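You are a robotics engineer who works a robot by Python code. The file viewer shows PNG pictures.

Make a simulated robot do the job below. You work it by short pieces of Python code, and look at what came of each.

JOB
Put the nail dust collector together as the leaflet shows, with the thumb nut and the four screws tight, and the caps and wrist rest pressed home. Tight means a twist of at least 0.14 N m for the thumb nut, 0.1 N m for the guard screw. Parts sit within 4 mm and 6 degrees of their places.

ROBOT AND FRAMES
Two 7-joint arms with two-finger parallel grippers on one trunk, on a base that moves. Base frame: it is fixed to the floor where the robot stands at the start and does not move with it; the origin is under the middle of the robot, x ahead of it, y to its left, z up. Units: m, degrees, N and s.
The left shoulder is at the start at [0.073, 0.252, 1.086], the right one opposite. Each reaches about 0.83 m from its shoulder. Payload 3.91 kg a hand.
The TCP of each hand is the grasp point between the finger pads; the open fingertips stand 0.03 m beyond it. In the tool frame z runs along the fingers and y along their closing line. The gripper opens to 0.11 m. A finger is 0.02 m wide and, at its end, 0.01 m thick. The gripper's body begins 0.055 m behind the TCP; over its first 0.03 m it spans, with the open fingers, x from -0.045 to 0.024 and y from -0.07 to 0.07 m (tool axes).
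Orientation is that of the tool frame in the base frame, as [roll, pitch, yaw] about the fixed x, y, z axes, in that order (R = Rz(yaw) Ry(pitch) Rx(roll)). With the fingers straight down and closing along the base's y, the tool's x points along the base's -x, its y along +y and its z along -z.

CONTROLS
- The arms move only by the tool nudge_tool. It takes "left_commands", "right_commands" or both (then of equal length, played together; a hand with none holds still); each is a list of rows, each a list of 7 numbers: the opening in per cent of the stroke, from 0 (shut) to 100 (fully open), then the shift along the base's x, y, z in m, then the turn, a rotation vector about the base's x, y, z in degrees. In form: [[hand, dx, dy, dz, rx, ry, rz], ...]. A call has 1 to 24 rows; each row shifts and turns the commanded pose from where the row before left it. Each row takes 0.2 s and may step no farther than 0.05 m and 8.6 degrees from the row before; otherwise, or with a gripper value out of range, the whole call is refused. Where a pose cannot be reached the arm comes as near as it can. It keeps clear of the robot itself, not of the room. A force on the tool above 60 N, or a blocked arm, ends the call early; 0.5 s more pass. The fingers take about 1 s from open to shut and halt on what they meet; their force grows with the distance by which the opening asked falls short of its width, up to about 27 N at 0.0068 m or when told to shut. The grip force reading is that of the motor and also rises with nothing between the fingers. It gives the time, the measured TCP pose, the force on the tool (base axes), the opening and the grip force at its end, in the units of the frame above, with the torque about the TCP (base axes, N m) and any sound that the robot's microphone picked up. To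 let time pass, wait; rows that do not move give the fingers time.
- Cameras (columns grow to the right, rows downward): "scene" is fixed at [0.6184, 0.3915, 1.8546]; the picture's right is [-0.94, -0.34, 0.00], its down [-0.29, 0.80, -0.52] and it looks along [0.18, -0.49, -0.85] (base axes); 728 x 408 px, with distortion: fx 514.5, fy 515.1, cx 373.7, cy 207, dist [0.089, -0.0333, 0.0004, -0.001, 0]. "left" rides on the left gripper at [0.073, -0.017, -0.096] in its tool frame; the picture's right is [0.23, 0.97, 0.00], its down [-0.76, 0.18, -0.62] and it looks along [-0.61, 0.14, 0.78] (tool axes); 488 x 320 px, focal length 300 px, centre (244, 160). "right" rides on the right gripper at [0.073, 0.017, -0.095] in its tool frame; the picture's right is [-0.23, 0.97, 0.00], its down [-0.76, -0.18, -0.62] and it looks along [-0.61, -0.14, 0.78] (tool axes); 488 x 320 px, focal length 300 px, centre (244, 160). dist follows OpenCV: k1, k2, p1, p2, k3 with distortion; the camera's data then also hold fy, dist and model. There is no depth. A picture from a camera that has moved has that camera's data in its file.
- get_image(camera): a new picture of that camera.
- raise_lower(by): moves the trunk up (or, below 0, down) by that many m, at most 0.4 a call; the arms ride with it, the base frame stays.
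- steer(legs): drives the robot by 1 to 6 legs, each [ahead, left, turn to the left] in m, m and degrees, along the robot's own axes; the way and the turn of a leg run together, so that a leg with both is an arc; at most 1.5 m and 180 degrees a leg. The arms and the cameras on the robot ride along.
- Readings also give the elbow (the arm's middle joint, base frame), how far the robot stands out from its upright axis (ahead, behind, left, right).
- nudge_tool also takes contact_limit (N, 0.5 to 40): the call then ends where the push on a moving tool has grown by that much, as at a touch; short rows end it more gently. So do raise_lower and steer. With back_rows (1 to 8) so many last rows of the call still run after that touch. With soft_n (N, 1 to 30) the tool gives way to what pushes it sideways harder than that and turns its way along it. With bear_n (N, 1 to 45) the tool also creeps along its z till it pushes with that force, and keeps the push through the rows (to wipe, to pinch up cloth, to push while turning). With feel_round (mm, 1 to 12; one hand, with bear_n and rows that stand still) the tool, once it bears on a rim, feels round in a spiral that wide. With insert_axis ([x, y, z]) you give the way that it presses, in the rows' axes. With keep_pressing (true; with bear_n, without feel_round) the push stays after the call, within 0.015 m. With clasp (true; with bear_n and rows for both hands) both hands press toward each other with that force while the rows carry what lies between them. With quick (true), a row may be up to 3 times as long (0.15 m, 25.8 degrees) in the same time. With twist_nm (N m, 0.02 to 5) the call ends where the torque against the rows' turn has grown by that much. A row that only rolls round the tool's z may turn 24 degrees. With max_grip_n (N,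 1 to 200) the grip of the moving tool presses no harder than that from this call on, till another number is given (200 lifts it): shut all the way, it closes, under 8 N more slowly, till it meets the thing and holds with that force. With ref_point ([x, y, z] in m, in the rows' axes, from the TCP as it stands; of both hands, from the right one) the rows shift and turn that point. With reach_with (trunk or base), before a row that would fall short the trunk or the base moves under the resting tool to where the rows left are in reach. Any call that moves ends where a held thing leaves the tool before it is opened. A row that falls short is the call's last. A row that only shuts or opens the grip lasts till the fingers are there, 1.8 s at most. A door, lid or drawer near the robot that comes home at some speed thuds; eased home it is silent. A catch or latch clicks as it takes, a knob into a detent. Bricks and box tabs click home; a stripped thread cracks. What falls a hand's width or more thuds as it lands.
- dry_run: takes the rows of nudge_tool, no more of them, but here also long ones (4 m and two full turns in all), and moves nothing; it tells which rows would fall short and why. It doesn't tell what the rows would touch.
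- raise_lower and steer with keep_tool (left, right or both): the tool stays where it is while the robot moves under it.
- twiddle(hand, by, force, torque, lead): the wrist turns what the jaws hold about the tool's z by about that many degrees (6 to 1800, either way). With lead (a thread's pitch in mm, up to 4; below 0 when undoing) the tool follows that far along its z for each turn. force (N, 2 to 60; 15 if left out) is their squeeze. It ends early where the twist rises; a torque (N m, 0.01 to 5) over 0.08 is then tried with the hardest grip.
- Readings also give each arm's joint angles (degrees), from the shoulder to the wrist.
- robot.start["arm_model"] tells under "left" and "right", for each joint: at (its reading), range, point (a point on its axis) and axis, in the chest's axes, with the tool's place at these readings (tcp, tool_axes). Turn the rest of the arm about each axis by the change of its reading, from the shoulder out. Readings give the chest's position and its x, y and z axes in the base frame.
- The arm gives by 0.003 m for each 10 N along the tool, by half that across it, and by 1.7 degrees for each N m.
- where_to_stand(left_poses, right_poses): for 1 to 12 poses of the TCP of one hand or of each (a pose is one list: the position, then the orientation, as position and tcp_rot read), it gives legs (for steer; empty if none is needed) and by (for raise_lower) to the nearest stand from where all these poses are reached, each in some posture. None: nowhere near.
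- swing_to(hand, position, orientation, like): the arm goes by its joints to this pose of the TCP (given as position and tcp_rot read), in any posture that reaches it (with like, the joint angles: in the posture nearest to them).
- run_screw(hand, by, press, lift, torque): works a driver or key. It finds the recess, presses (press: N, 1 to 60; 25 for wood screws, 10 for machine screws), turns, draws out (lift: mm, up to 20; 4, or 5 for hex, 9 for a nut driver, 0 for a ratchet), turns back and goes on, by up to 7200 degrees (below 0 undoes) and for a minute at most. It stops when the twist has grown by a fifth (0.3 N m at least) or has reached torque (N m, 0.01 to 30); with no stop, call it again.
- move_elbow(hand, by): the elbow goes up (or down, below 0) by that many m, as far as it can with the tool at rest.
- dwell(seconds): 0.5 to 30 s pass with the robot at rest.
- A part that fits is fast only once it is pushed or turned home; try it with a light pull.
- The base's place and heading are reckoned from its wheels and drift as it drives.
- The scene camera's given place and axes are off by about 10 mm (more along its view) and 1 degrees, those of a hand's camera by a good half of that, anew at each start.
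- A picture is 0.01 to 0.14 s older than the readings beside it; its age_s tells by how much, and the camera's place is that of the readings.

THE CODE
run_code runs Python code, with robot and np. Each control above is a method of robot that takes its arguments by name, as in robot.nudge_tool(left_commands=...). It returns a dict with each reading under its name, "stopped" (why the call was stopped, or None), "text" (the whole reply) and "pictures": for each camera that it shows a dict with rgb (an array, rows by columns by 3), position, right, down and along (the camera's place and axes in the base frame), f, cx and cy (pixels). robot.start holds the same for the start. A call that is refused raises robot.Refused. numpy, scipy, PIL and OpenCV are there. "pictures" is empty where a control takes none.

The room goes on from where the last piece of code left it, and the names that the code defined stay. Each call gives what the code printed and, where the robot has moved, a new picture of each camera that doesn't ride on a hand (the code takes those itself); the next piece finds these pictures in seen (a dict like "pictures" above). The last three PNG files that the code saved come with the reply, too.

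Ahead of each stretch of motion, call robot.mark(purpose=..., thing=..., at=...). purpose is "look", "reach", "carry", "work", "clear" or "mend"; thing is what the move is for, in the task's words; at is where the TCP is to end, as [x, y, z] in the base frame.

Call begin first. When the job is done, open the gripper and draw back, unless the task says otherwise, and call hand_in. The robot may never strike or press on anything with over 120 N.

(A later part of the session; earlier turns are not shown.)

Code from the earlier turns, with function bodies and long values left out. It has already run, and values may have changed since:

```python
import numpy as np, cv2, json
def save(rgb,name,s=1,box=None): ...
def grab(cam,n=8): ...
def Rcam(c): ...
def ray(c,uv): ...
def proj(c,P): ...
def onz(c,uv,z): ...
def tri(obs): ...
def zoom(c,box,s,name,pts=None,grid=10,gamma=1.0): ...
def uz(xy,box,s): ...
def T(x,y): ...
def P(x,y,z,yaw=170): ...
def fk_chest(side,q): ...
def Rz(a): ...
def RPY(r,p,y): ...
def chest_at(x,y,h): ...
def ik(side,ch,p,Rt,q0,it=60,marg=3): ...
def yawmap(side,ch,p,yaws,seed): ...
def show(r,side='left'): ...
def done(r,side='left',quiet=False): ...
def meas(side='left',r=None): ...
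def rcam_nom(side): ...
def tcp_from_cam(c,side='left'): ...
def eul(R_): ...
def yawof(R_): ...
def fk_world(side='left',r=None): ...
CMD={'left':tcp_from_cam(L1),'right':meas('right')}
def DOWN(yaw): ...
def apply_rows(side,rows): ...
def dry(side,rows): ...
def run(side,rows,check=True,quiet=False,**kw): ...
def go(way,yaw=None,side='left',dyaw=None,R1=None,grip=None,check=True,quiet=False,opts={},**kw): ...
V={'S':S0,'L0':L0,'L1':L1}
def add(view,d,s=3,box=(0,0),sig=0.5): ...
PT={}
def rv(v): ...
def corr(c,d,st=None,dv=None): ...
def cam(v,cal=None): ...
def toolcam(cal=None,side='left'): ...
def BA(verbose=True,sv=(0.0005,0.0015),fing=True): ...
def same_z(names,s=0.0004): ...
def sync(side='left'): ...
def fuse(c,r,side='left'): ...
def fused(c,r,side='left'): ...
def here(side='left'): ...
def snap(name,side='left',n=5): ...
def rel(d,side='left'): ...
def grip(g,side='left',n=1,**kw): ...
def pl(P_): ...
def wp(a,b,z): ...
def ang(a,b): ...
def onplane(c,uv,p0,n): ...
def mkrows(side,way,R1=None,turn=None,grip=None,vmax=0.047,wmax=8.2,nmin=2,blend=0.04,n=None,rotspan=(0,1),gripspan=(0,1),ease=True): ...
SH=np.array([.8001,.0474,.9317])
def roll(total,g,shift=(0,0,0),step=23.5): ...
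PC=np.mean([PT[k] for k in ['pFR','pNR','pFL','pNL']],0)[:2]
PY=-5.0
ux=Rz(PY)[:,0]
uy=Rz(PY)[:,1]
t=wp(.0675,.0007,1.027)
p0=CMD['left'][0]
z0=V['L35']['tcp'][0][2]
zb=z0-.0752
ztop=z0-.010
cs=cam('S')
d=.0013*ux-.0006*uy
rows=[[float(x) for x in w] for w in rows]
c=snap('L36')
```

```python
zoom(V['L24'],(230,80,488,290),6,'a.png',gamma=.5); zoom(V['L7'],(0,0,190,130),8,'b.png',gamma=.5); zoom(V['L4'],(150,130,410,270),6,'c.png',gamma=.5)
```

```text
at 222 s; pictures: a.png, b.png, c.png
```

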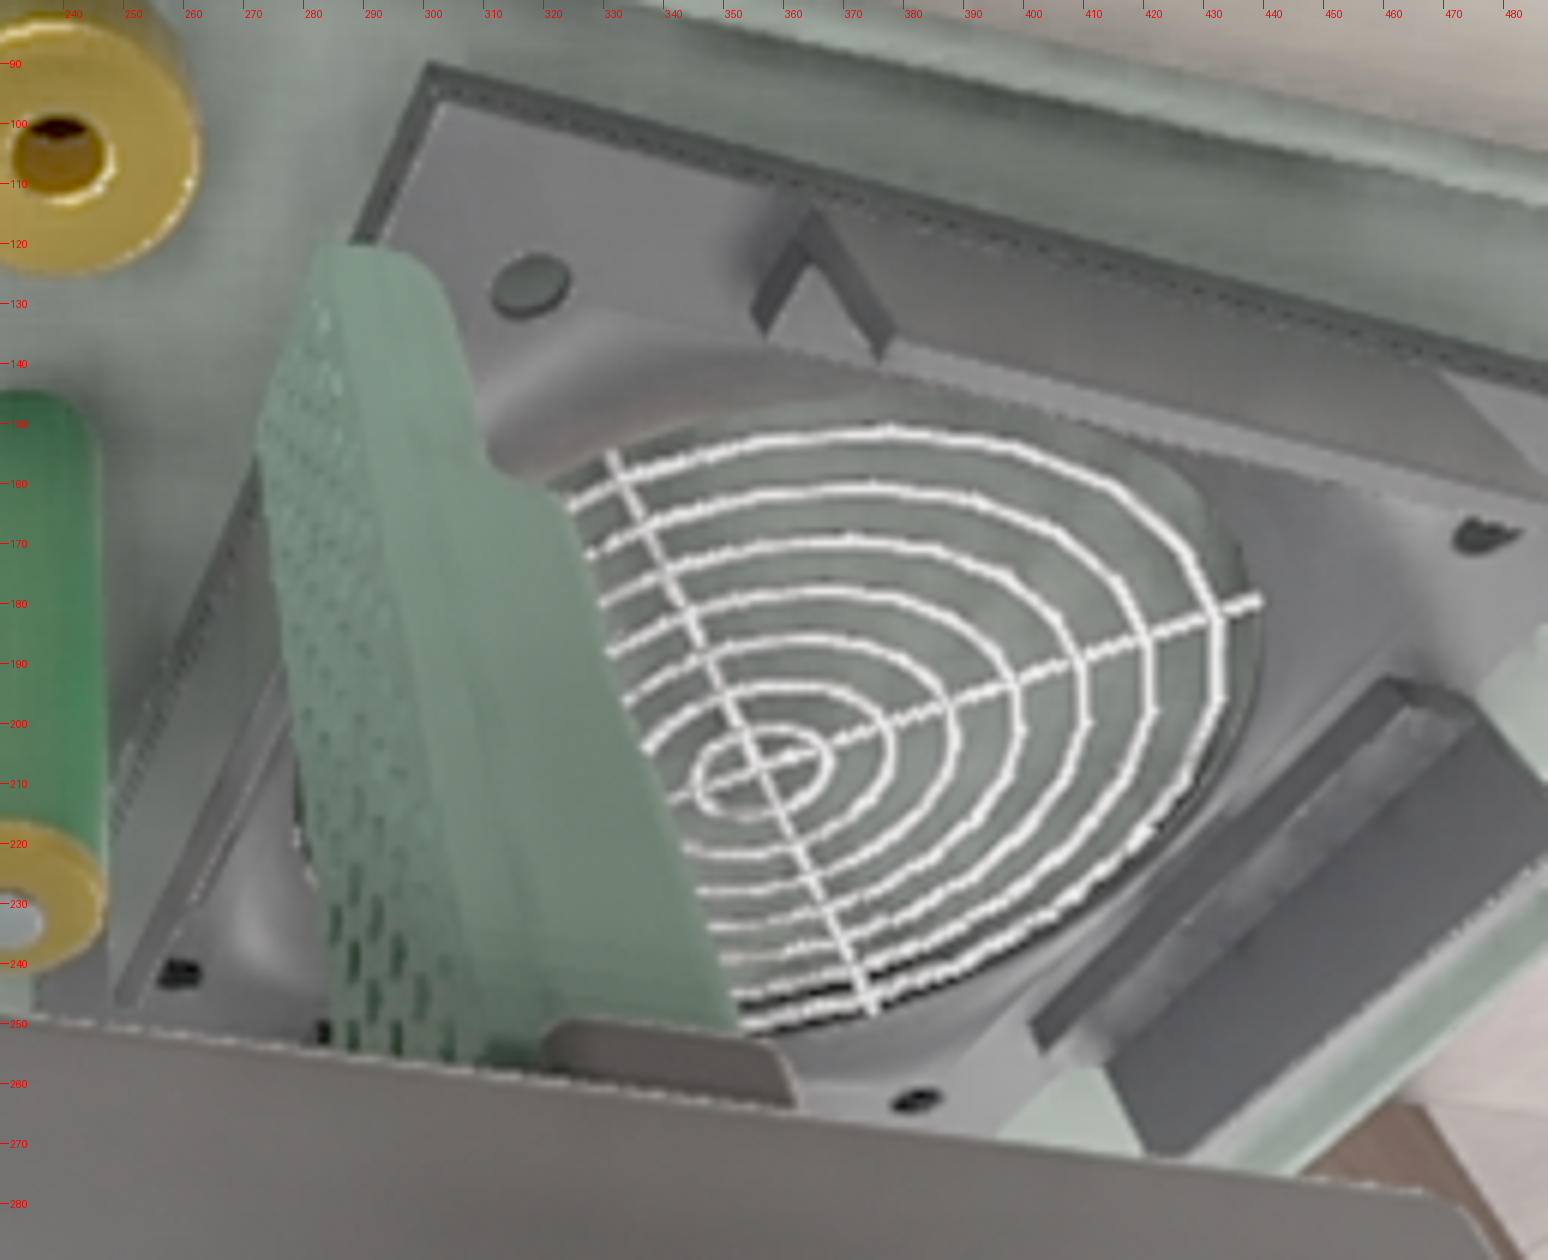

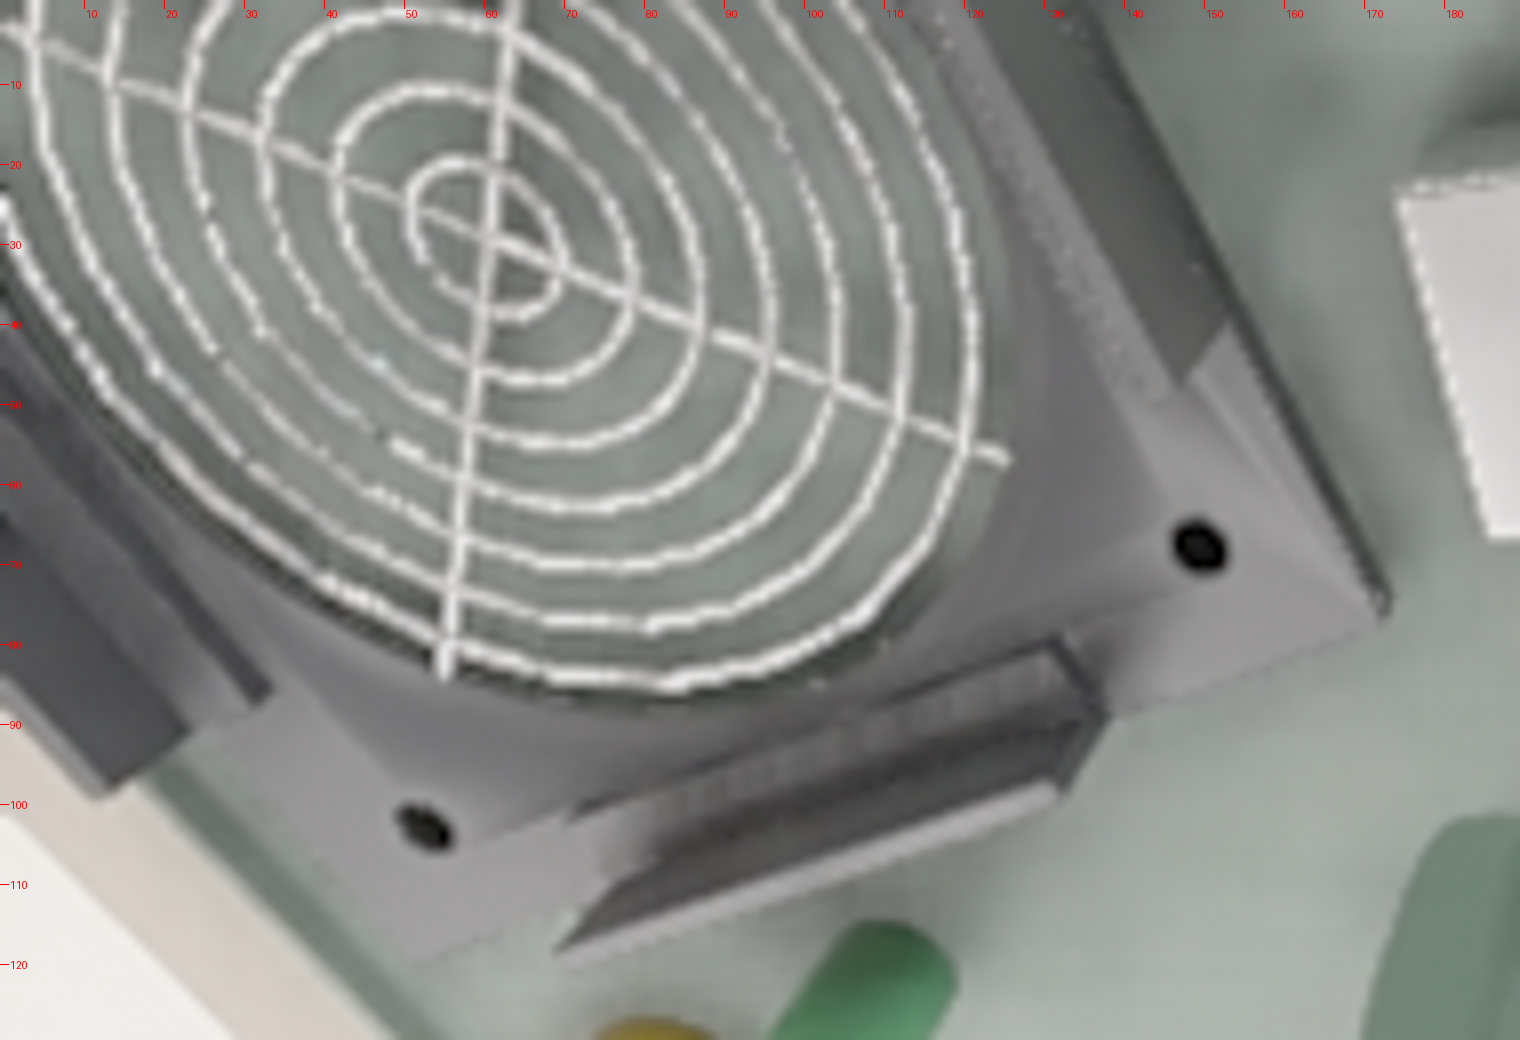

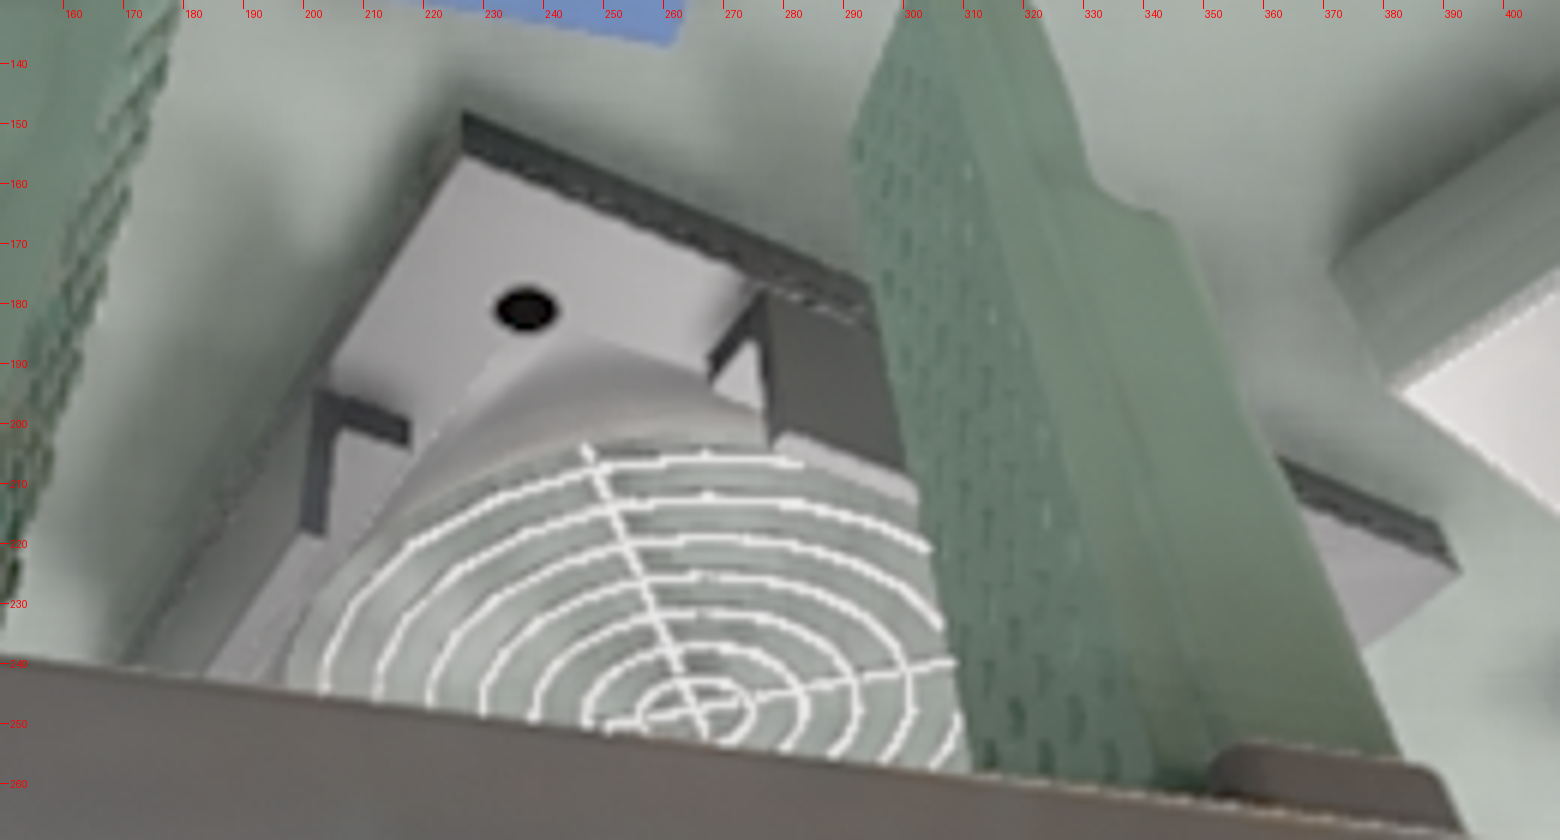

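```python
for k in ['gNR','gNL','gFL','gFR','gC']: print(k,PT[k])
GC=np.mean([PT[k] for k in ['gNR','gNL','gFL','gFR']],0); gy=np.mean([ang('gNR','gFR')[0],ang('gNL','gFL')[0],ang('gNR','gNL')[0]-90,ang('gFR','gFL')[0]-90]); print(GC,gy,ang('gNR','gFR'),ang('gNL','gFL'),ang('gNR','gNL'),ang('gFR','gFL'))
gx,gyv=Rz(gy)[:,0],Rz(gy)[:,1]
def gl(p_): return Rz(gy).T@(p_-GC)
c4=cam('L4'); b4=(150,130); c7=cam('L7'); c24=cam('L24'); b24=(230,80)
print('corner NR',gl(onz(c4,uz((462,153),b4,6),GC[2])),'NL',gl(onz(c4,uz((1462,572),b4,6),GC[2])),'FL',gl(onz(c24,uz((440,100),b24,6),GC[2])))
e=-gl(onz(c4,uz((462,153),b4,6),GC[2]))[0]
print('bottom',gl(onplane(c4,uz((463,112),b4,6),GC-e*gx,gx)),gl(onplane(c24,uz((430,62),b24,6),GC+e*gx,gx)))
f0=gl(onz(c4,uz((768,290),b4,6),GC[2])); print('near fence foot',f0)
for nm,xy in [('top out',(786,430)),('top in',(773,452)),('ledge in top',(710,385)),('ledge in foot',(706,355)),('ledge/wall',(752,335))]: print(nm,gl(onplane(c4,uz(xy,b4,6),GC+f0[1]*gyv,gyv)))
f0=gl(onz(c24,uz((815,205),b24,6),GC[2])); print('far fence foot',f0)
for nm,xy in [('top out',(895,330)),('top in',(882,362)),('ledge in top',(765,338)),('ledge in foot',(750,310)),('ledge/wall',(810,258))]: print(nm,gl(onplane(c24,uz(xy,b24,6),GC+f0[1]*gyv,gyv)))
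print('hole dia',np.linalg.norm(onz(c24,uz((491,292),b24,6),GC[2])-onz(c24,uz((571,280),b24,6),GC[2])))
c8=cam('L8'); print('head dia',np.linalg.norm(onz(c8,uz((1055,220),(0,0),3),.879)-onz(c8,uz((1098,220),(0,0),3),.879)))
zoom(V['L8'],(310,0,400,170),8,'a.png',gamma=.7); zoom(V['L21'],(440,130,488,180),16,'b.png',gamma=.7)
```

```text
gNR [ 0.8944 -0.6308  0.8723]
gNL [ 0.9213 -0.5191  0.8724]
gFL [ 1.0333 -0.5457  0.8723]
gFR [ 1.0055 -0.6571  0.8724]
gC [ 0.9636 -0.5876  0.8715]
[ 0.9636 -0.5881  0.8724] -13.552500000000002 (-13.31, 0.1142) (-13.39, 0.1151) (76.49, 0.1149) (76.0, 0.1147)
corner NR [-0.074 -0.074  0.   ] NL [-0.0739  0.0732  0.    ] FL [0.0738 0.074  0.    ]
bottom [-0.074  -0.0742 -0.0073] [ 0.074   0.0738 -0.0076]
near fence foot [-0.0728 -0.0346  0.    ]
top out [-0.0724 -0.0346  0.0214]
top in [-0.0698 -0.0346  0.0223]
ledge in top [-0.0597 -0.0346  0.0036]
ledge in foot [-0.0595 -0.0346 -0.0015]
ledge/wall [-0.0688 -0.0346  0.0037]
far fence foot [0.0734 0.0352 0.    ]
top out [0.0734 0.0352 0.0214]
top in [0.0707 0.0352 0.0224]
ledge in top [0.061  0.0352 0.0049]
ledge in foot [ 0.061   0.0352 -0.0001]
ledge/wall [0.0699 0.0352 0.0041]
hole dia 0.007803641298010972
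head dia 0.010800005379306686
at 222 s; pictures: a.png, b.png
```

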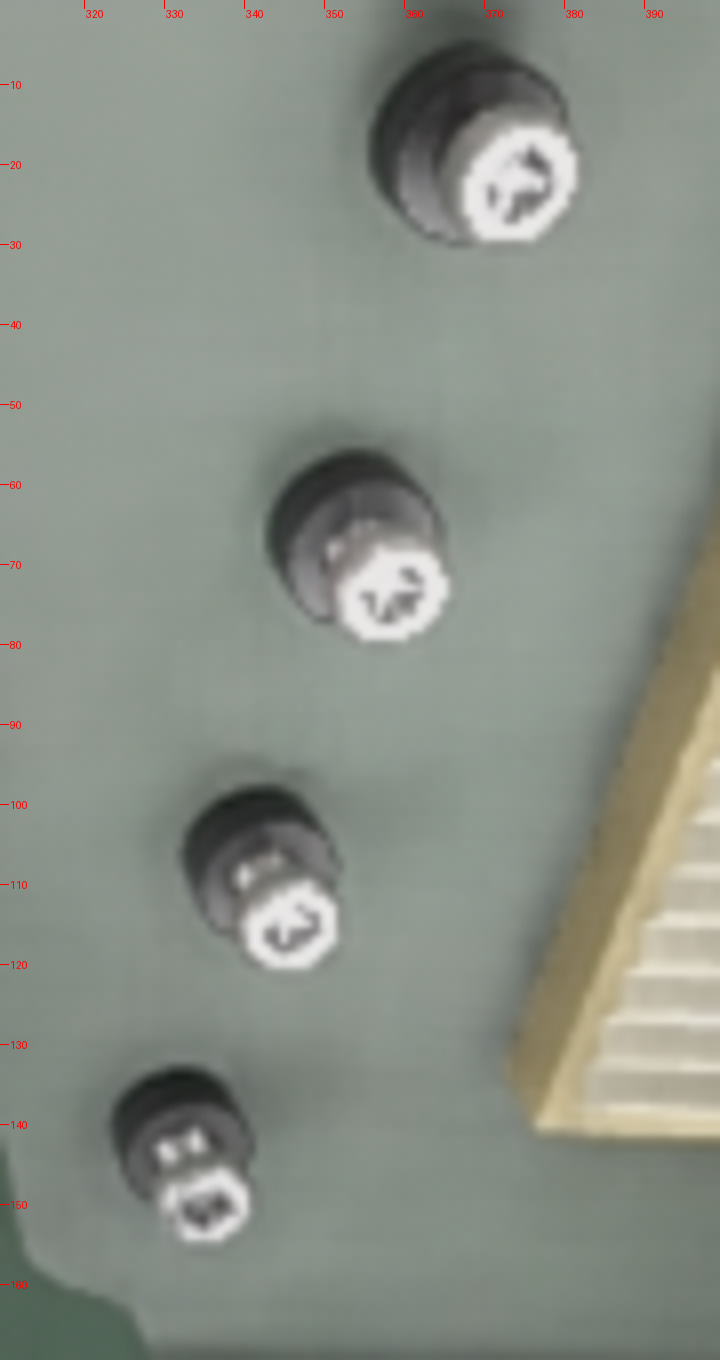

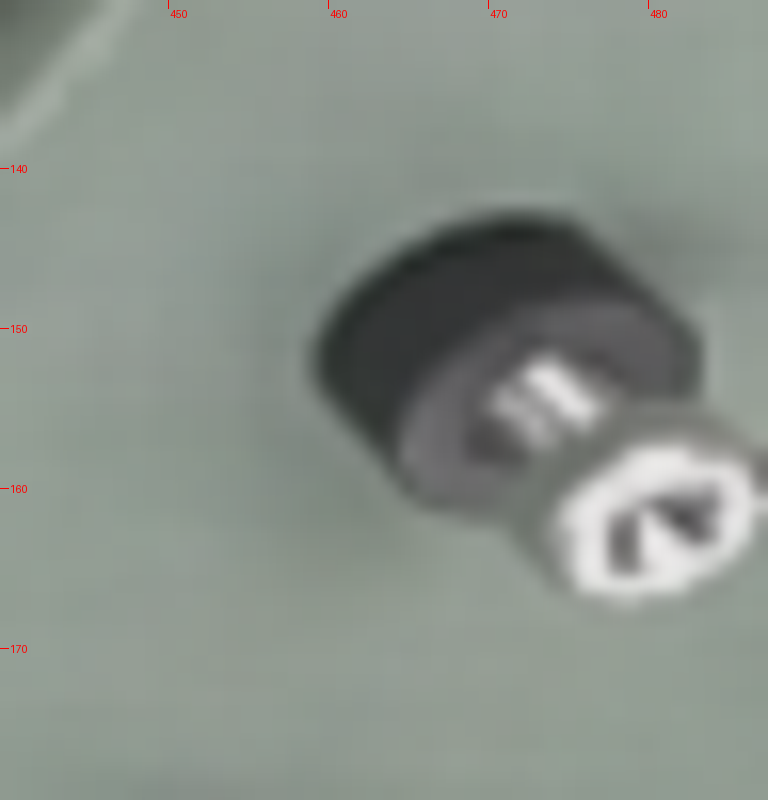

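```python
add('L36',{'pFR':(921,63),'pNL':(1261,776)})
robot.mark(purpose='clear',thing='housing',at=[0.868,0.042,1.0])
r=grip(11)
gg=GC-0.0722*gyv; print(gg)
robot.mark(purpose='reach',thing='guard',at=[float(gg[0]),float(gg[1]),0.909])
p0=CMD['left'][0]
r=go([[p0[0],p0[1],1.0],[.90,-.25,1.0],[gg[0],gg[1],1.0],[gg[0],gg[1],.945]],yaw=360+gy,grip=16,rotspan=(.08,.92),gripspan=(.2,.3))
c=snap('L37'); zoom(c,(0,0,488,320),3,'l.png',grid=20,pts=proj(c,[PT[k] for k in ['gNR','gNL','gFL','gFR','gC','bat2']]+[GC+Rz(gy)@[a,b,.0217] for a in(-.035,.035) for b in (-.074,-.0705)]))
V['S6']=grab('scene',8); zoom(V['S6'],(280,215,460,390),7,'s.png')
```

```text
t 222.3 stopped: None
  left position=[0.8678, 0.0423, 0.9504] tcp_rot=[180.0, 0.0, -95.0] wrist_force=[0.5, -0.1, -0.2] torque=[0.0, 0.01, 0.0] width=0.0125 grasp_force=0.1 joint angles=[107.4, 135.9, -81.5, 88.3, -80.3, 89.3, -85.1] elbow=[0.5614, 0.0629, 1.1412]
  >> left joints allow a turn about the tool's z of: [80.0, -340.0]
  cam-tcp [0.8679 0.0418 0.9496] yaw 264.9 minus cmd mm [ 0.  -0.  -0.1] deg [-0.02 -0.01 -0.  ]
[ 0.9467 -0.6583  0.8724]
t 227.0 stopped: None
  left position=[0.9461, -0.6602, 0.9447] tcp_rot=[-179.9, 0.1, -13.3] wrist_force=[0.3, 0.7, -0.8] torque=[0.01, 0.04, 0.0] width=0.0173 grasp_force=0.0 joint angles=[121.5, 28.4, -72.1, 26.0, -106.4, 98.5, 40.0] elbow=[0.7398, -0.4312, 1.0989]
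  >> left joints allow a turn about the tool's z of: [210.0, -130.0]
  cam-tcp [ 0.946  -0.6603  0.945 ] yaw 346.7 minus cmd mm [-0.7 -2.  -0. ] deg [ 0.18 -0.03  0.21]
at 227 s; pictures: scene, l.png, s.png
```

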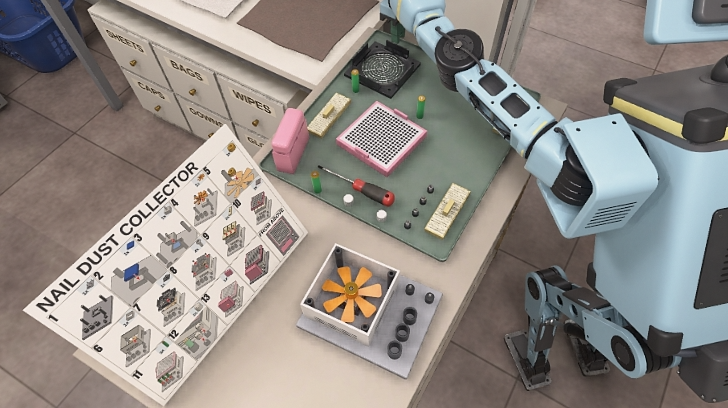

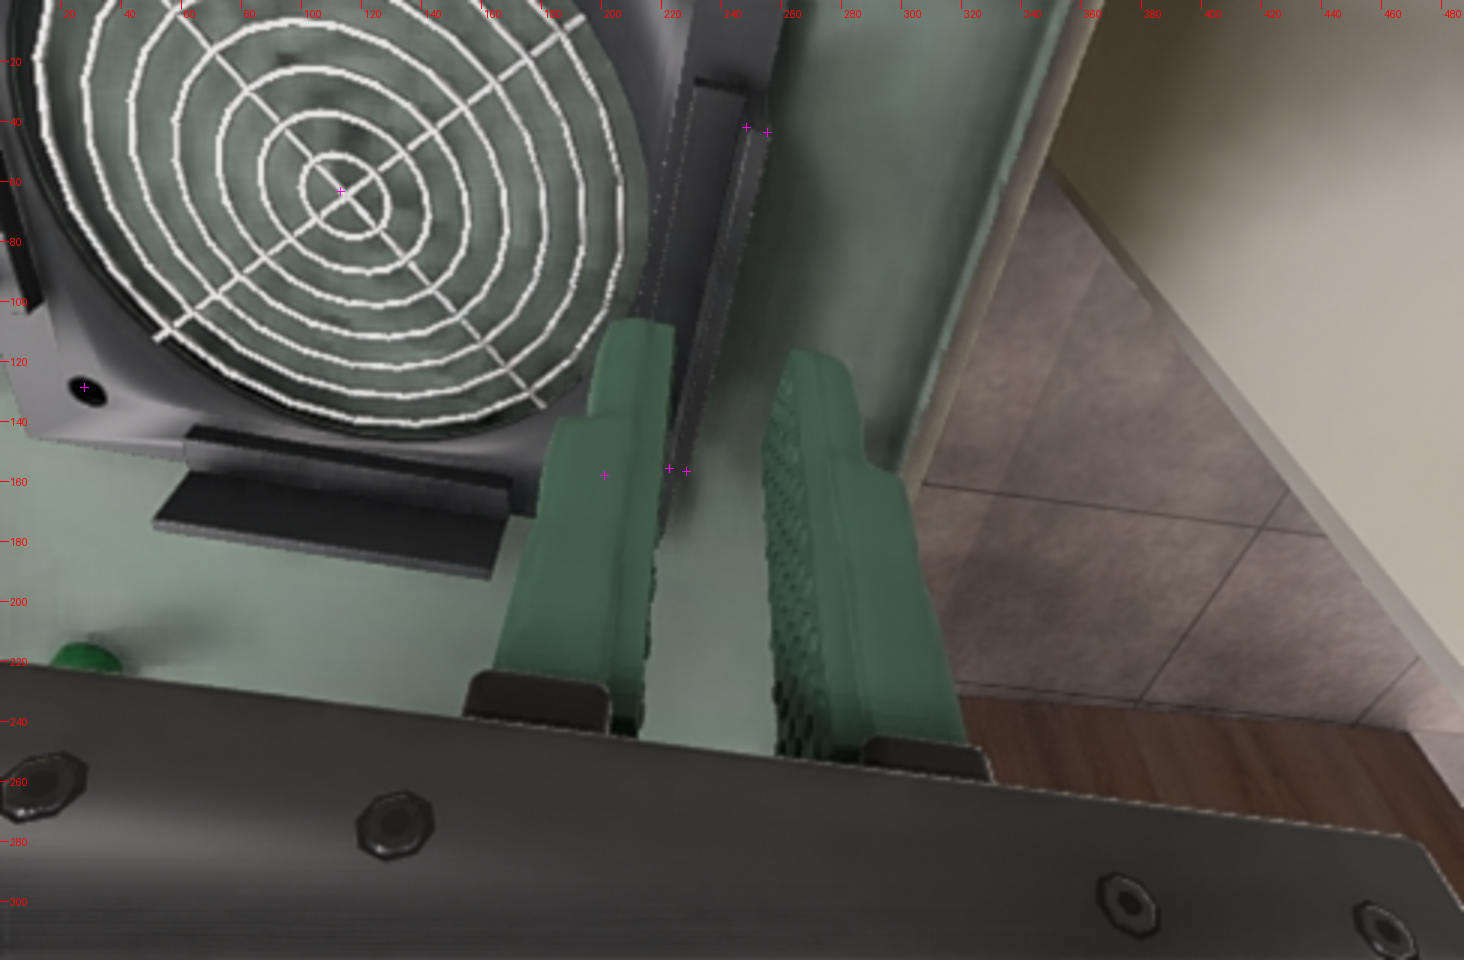

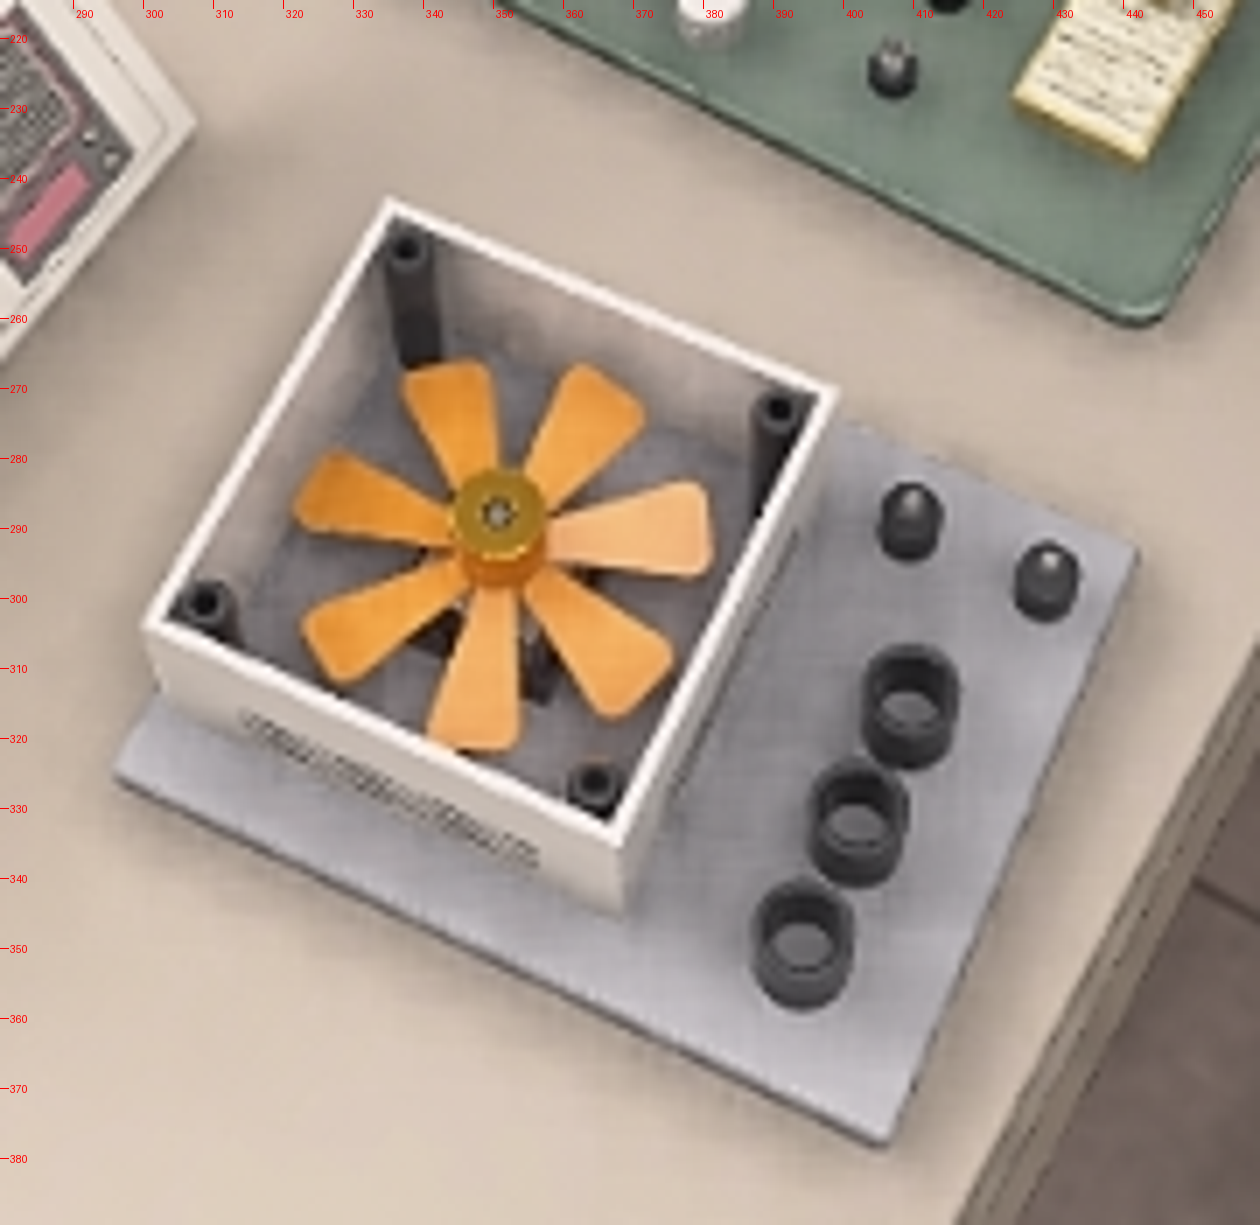

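```python
add('L37',{'gC':(346,195),'gNL':(88,391)})
r=go([gg[0]+.0003,gg[1]+.001,.9095],yaw=346.3,vmax=.015)
r=grip(0)
c=snap('L38'); zoom(c,(0,0,488,320),3,'l.png',grid=20,gamma=.7,pts=proj(c,[PT[k] for k in ['gNR','gNL','gFL','gFR','gC']]+[GC+Rz(gy)@[a,b,.0217] for a in(-.035,.035) for b in (-.074,-.0705)]))
```

```text
t 228.2 stopped: None
  left position=[0.9456, -0.6571, 0.9089] tcp_rot=[-179.9, 0.1, -13.3] wrist_force=[-0.8, 0.2, -0.3] torque=[0.02, -0.02, 0.0] width=0.0173 grasp_force=0.1 joint angles=[117.6, 30.3, -71.9, 29.6, -105.9, 95.7, 41.6] elbow=[0.7479, -0.4214, 1.0756]
  >> left joints allow a turn about the tool's z of: [210.0, -130.0]
  cam-tcp [ 0.9465 -0.6581  0.9092] yaw 346.7 minus cmd mm [-0.5 -0.8 -0.3] deg [ 0.15 -0.03  0.36]
t 228.8 stopped: None
  left position=[0.9459, -0.6574, 0.911] tcp_rot=[-179.9, 0.0, -13.9] wrist_force=[-0.4, -0.2, -0.5] torque=[-0.02, -0.01, 0.05] width=0.0031 grasp_force=26.6 joint angles=[117.6, 30.4, -71.9, 29.9, -105.8, 95.7, 41.3] elbow=[0.7484, -0.4215, 1.0796]
  >> left joints allow a turn about the tool's z of: [210.0, -130.0]
  cam-tcp [ 0.9464 -0.6584  0.9104] yaw 346.1 minus cmd mm [-0.6 -1.1  0.9] deg [ 0.13 -0.08 -0.15]
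at 229 s; pictures: scene, l.png
```

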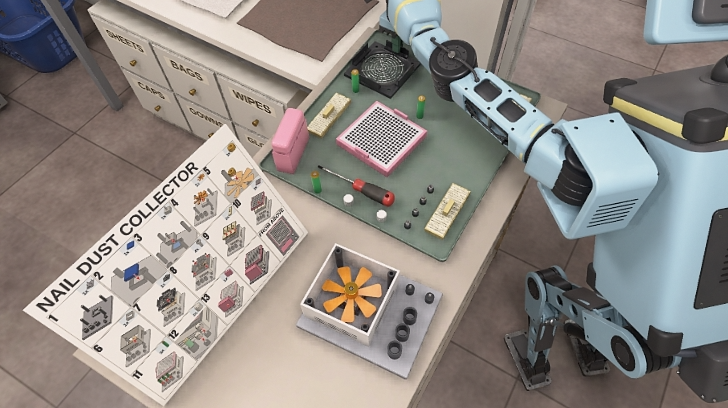

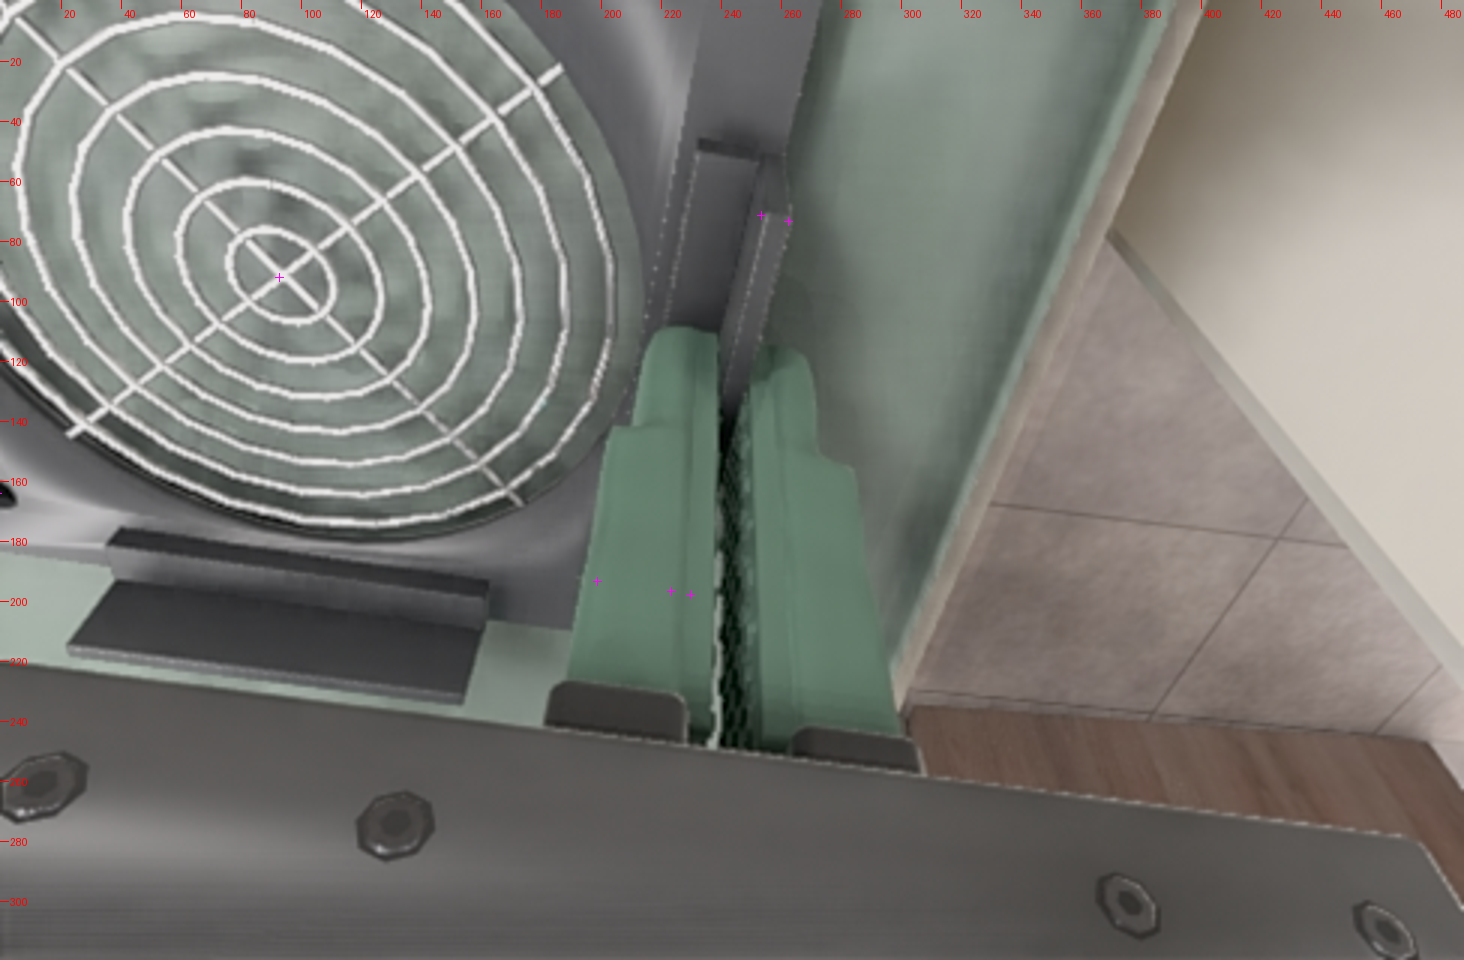

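```python
robot.mark(purpose='carry',thing='guard',at=[0.794,-0.0245,0.982])
t=wp(0,-.0722,.997); p0=CMD['left'][0]
r=go([[p0[0],p0[1],1.012],[.86,-.33,1.012],[t[0],t[1],1.012],t],yaw=355,rotspan=(.15,.9),vmax=.04,blend=.03)
c=snap('L39'); zoom(c,(0,0,488,320),3,'l.png',grid=20,gamma=.7,pts=proj(c,[PT[k] for k in PT if k[0] in 'c' or k[:2] in('so','pN','pF','pi')]+[wp(0,0,.9325)]))
V['S7']=grab('scene',8); zoom(V['S7'],(280,215,460,390),7,'s.png',gamma=.7)
```

```text
t 233.7 stopped: None
  left position=[0.7942, -0.0255, 0.9968] tcp_rot=[179.9, 0.3, -5.2] wrist_force=[-1.9, 0.3, -1.2] torque=[-0.1, 0.0, -0.02] width=0.0029 grasp_force=27.0 joint angles=[111.5, 144.4, -71.6, 110.6, -77.9, 99.3, 20.2] elbow=[0.5112, 0.0785, 1.1317]
  >> left joints allow a turn about the tool's z of: [190.0, -150.0]
  cam-tcp [ 0.7946 -0.0256  0.9963] yaw 354.9 minus cmd mm [ 0.8 -1.  -0.7] deg [-0.01  0.31 -0.14]
at 234 s; pictures: scene, l.png, s.png
```

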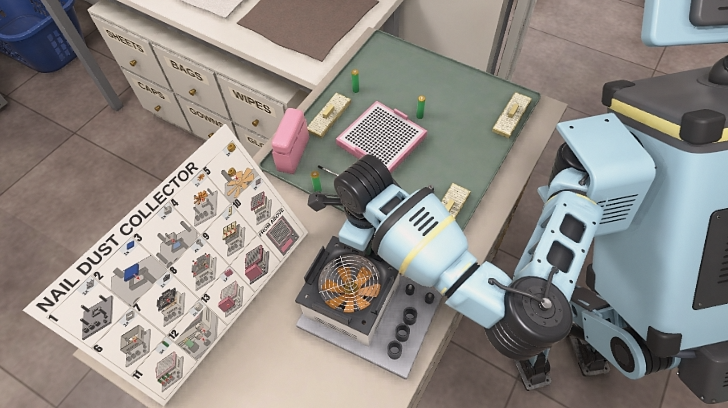

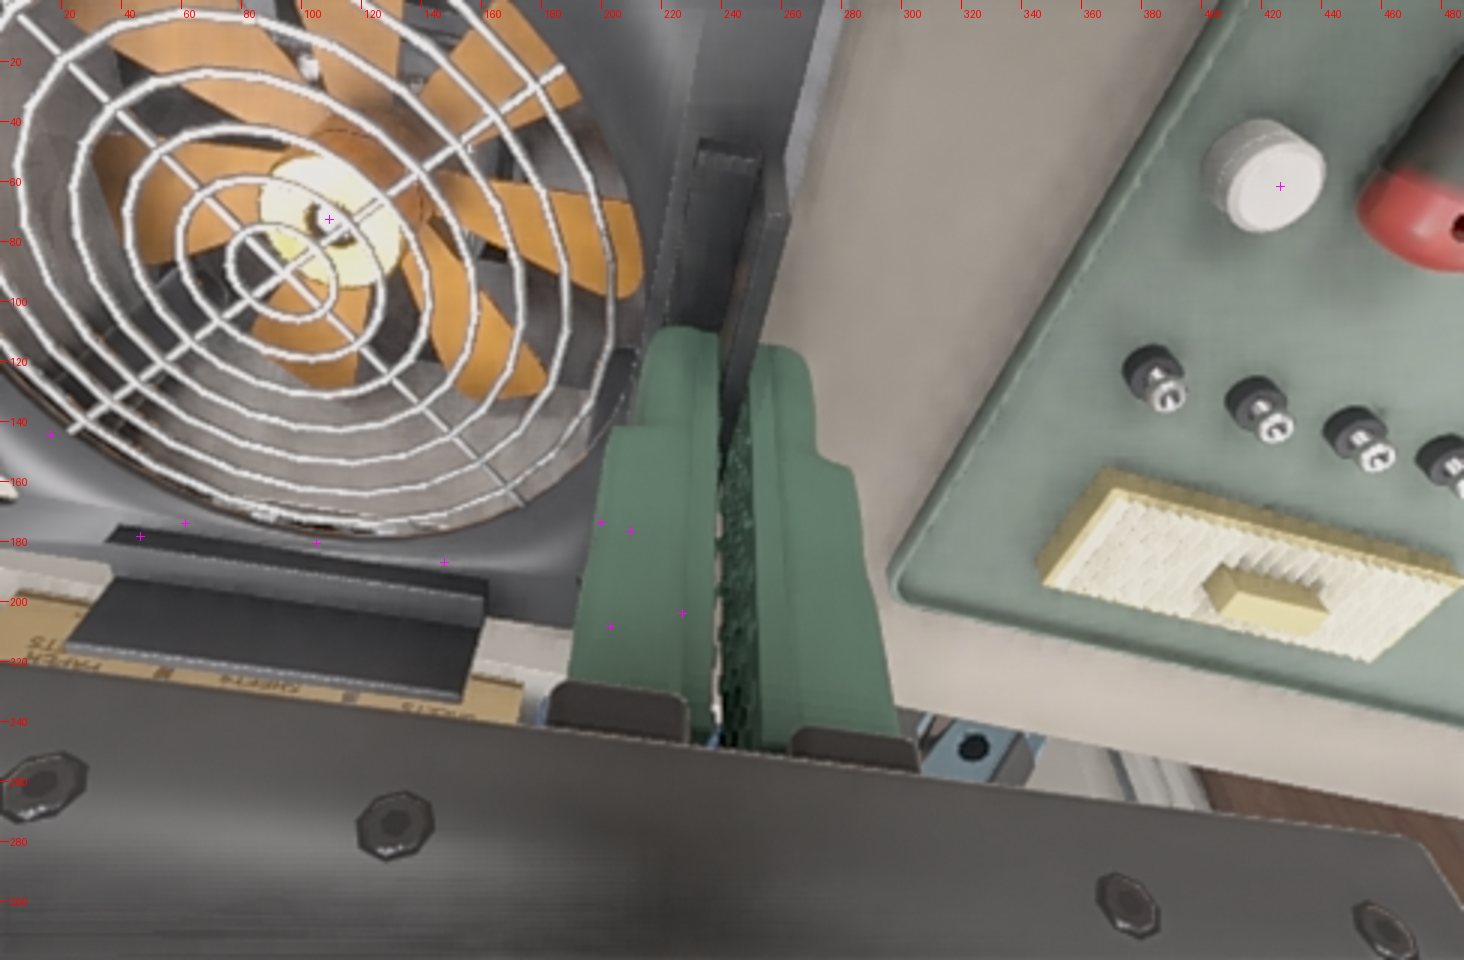

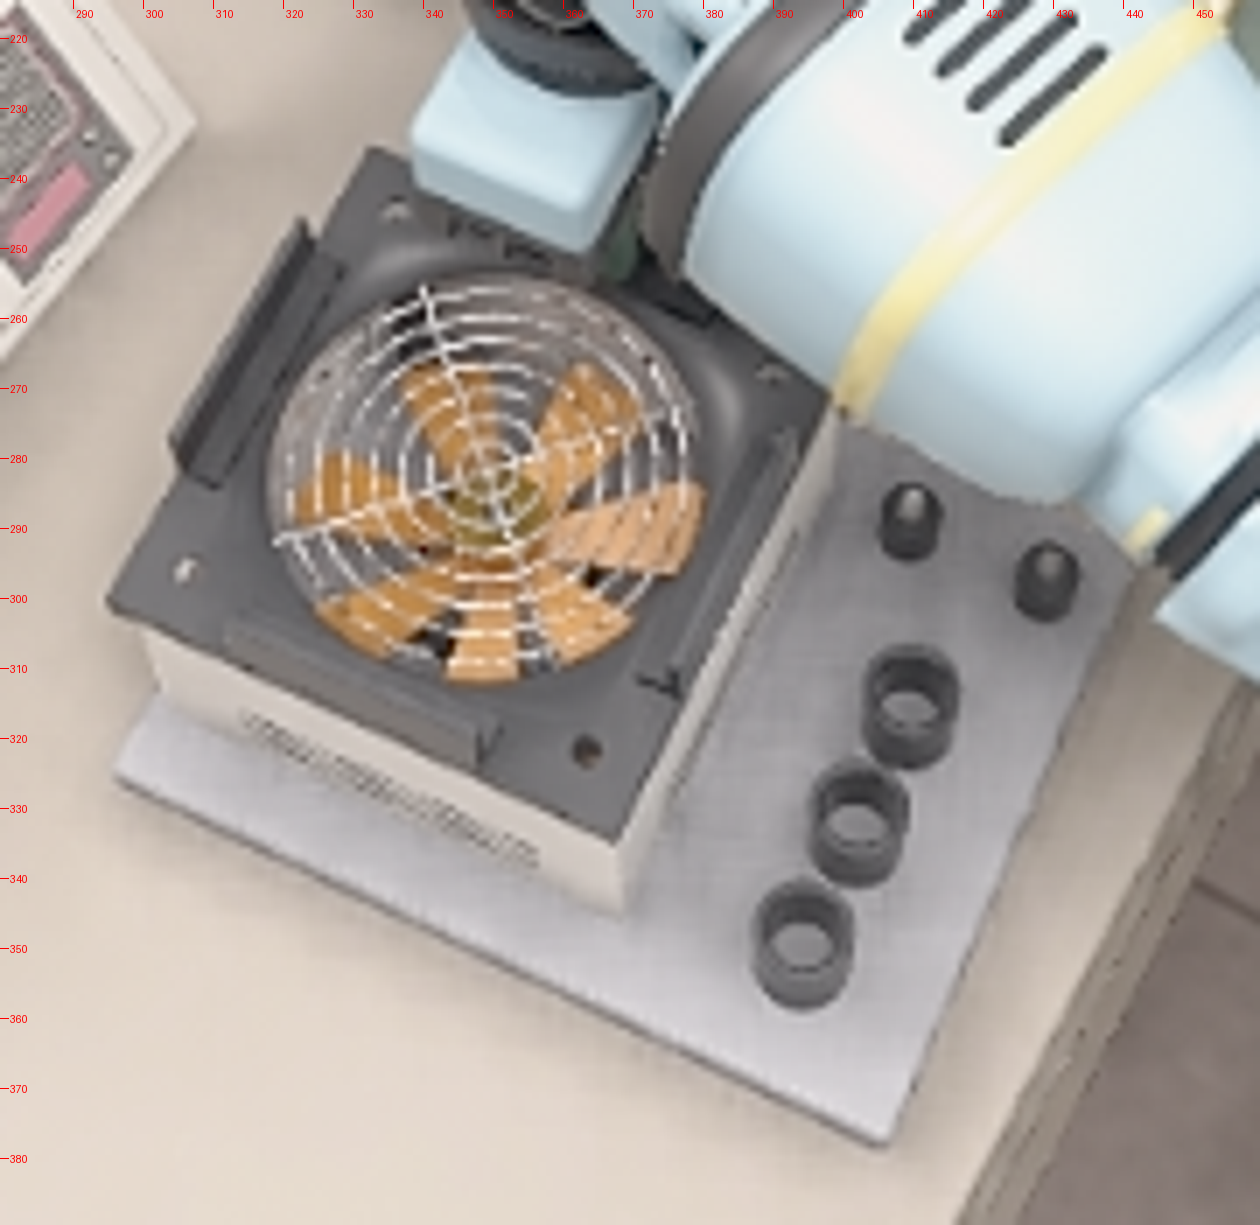

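```python
add('L39',{'s4':(1167,396),'s3':(1275,427),'s2':(1377,456),'cap2':(1276,183)})
c=cam(V['L39']); z0=V['L39']['tcp'][0][2]; zt_=z0-.0378
for nm,xy,z in [('centre',(283,273),zt_-.0008),('nut',(331,221),.9325),('w1',(563,66),zt_-.0008),('w2',(68,434),zt_-.0008),('w3',(524,505),zt_-.0008),('fence far in',(764,212),zt_+.0217),('fence far out',(791,217),zt_+.0217),('near fence L out',(67,654),zt_+.0217),('near fence R out',(461,702),zt_+.0217)]:
    print(nm,pl(onz(c,uz(xy,(0,0),3),z)))
cs=cam('S'); bb=(280,215)
for nm,xy,xy2 in [('FR',(397,210),(408,247)),('NR',(773,375),(779,409)),('NL',(587,751),(595,781)),('FL',(187,571),(205,600))]: 
    a=pl(onz(cs,uz(xy,bb,7),zt_)); b_=pl(onz(cs,uz(xy2,bb,7),.9393)); print(nm,a,b_,np.round((a-b_)*1e3,1))
print('centre',pl(onz(cs,uz((487,475),bb,7),zt_-.0008)),pl(onz(cs,uz((498,513),bb,7),.9325)))
print('housing',[pl(onz(cs,uz(xy,bb,7),.9393)) for xy in [(389,196),(839,387),(622,848),(143,625)]])
print(pl(V['L39']['tcp'][0]))
```

```text
centre [ 0.002  -0.0013  0.9577]
nut [-0.0003 -0.0002  0.9325]
w1 [ 0.0425 -0.0421  0.9577]
w2 [-0.0394  0.04    0.9577]
w3 [-0.0393 -0.0422  0.9577]
fence far in [ 0.0368 -0.0714  0.9802]
fence far out [ 0.0369 -0.0749  0.9802]
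near fence L out [-0.0736  0.0361  0.9802]
near fence R out [-0.0732 -0.0361  0.9802]
FR [ 0.0599 -0.0593  0.9585] [ 0.0575 -0.0585  0.9393] [ 2.5 -0.8 19.2]
NR [-0.0551 -0.058   0.9585] [-0.0575 -0.0577  0.9393] [ 2.4 -0.3 19.2]
NL [-0.0551  0.057   0.9585] [-0.0572  0.0575  0.9393] [ 2.1 -0.5 19.2]
FL [0.0607 0.0578 0.9585] [0.0581 0.0571 0.9393] [ 2.6  0.7 19.2]
centre [0.002  0.0004 0.9577] [ 0.0002 -0.0002  0.9325]
housing [array([ 0.0698, -0.0706,  0.9393]), array([-0.0698, -0.0707,  0.9393]), array([-0.071 ,  0.0702,  0.9393]), array([0.0696, 0.07  , 0.9393])]
[ 0.0009 -0.0732  0.9963]
at 234 s; pictures: none, as the robot has not moved
```

```python
d=-.0020*ux+.0007*uy
rows=[[0,d[0]*.6,d[1]*.6,-.002,0,-.1,0],[0,d[0]*.4,d[1]*.4,-.002,0,-.1,0]]+[[0,0,0,-.002,0,0,0]]*8
rows=[[float(x) for x in w] for w in rows]
r=run('left',rows,contact_limit=3)
c=snap('L40'); zoom(c,(0,0,488,320),3,'l.png',grid=20,gamma=.7,pts=proj(c,[wp(0,0,.9325)]))
V['S8']=grab('scene',8); zoom(V['S8'],(280,215,420,360),9,'s.png',gamma=.6)
```

```text
t 236.3 stopped: stopped in row 10 (left hand): the force on the tool changed by as much as was asked; the commanded pose now lies on the row's line, as far along as the tool got
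  left position=[0.7909, -0.0227, 0.9793] tcp_rot=[-180.0, -0.1, -5.4] wrist_force=[1.2, -0.2, 0.8] torque=[-0.01, 0.06, -0.04] width=0.0029 grasp_force=26.8 joint angles=[113.7, 145.2, -74.7, 112.3, -80.2, 97.9, 20.3] elbow=[0.5034, 0.0801, 1.1229]
  >> left joints allow a turn about the tool's z of: [190.0, -150.0] | stopped in row 10 (left hand): the force on the tool changed by as much as was asked; the commanded pose now lies on the row's line, as far along as the tool got
  cam-tcp [ 0.7912 -0.0238  0.9801] yaw 354.7 minus cmd mm [-0.6 -0.1  3.1] deg [ 0.06  0.13 -0.31]
at 236 s; pictures: scene, l.png, s.png
```

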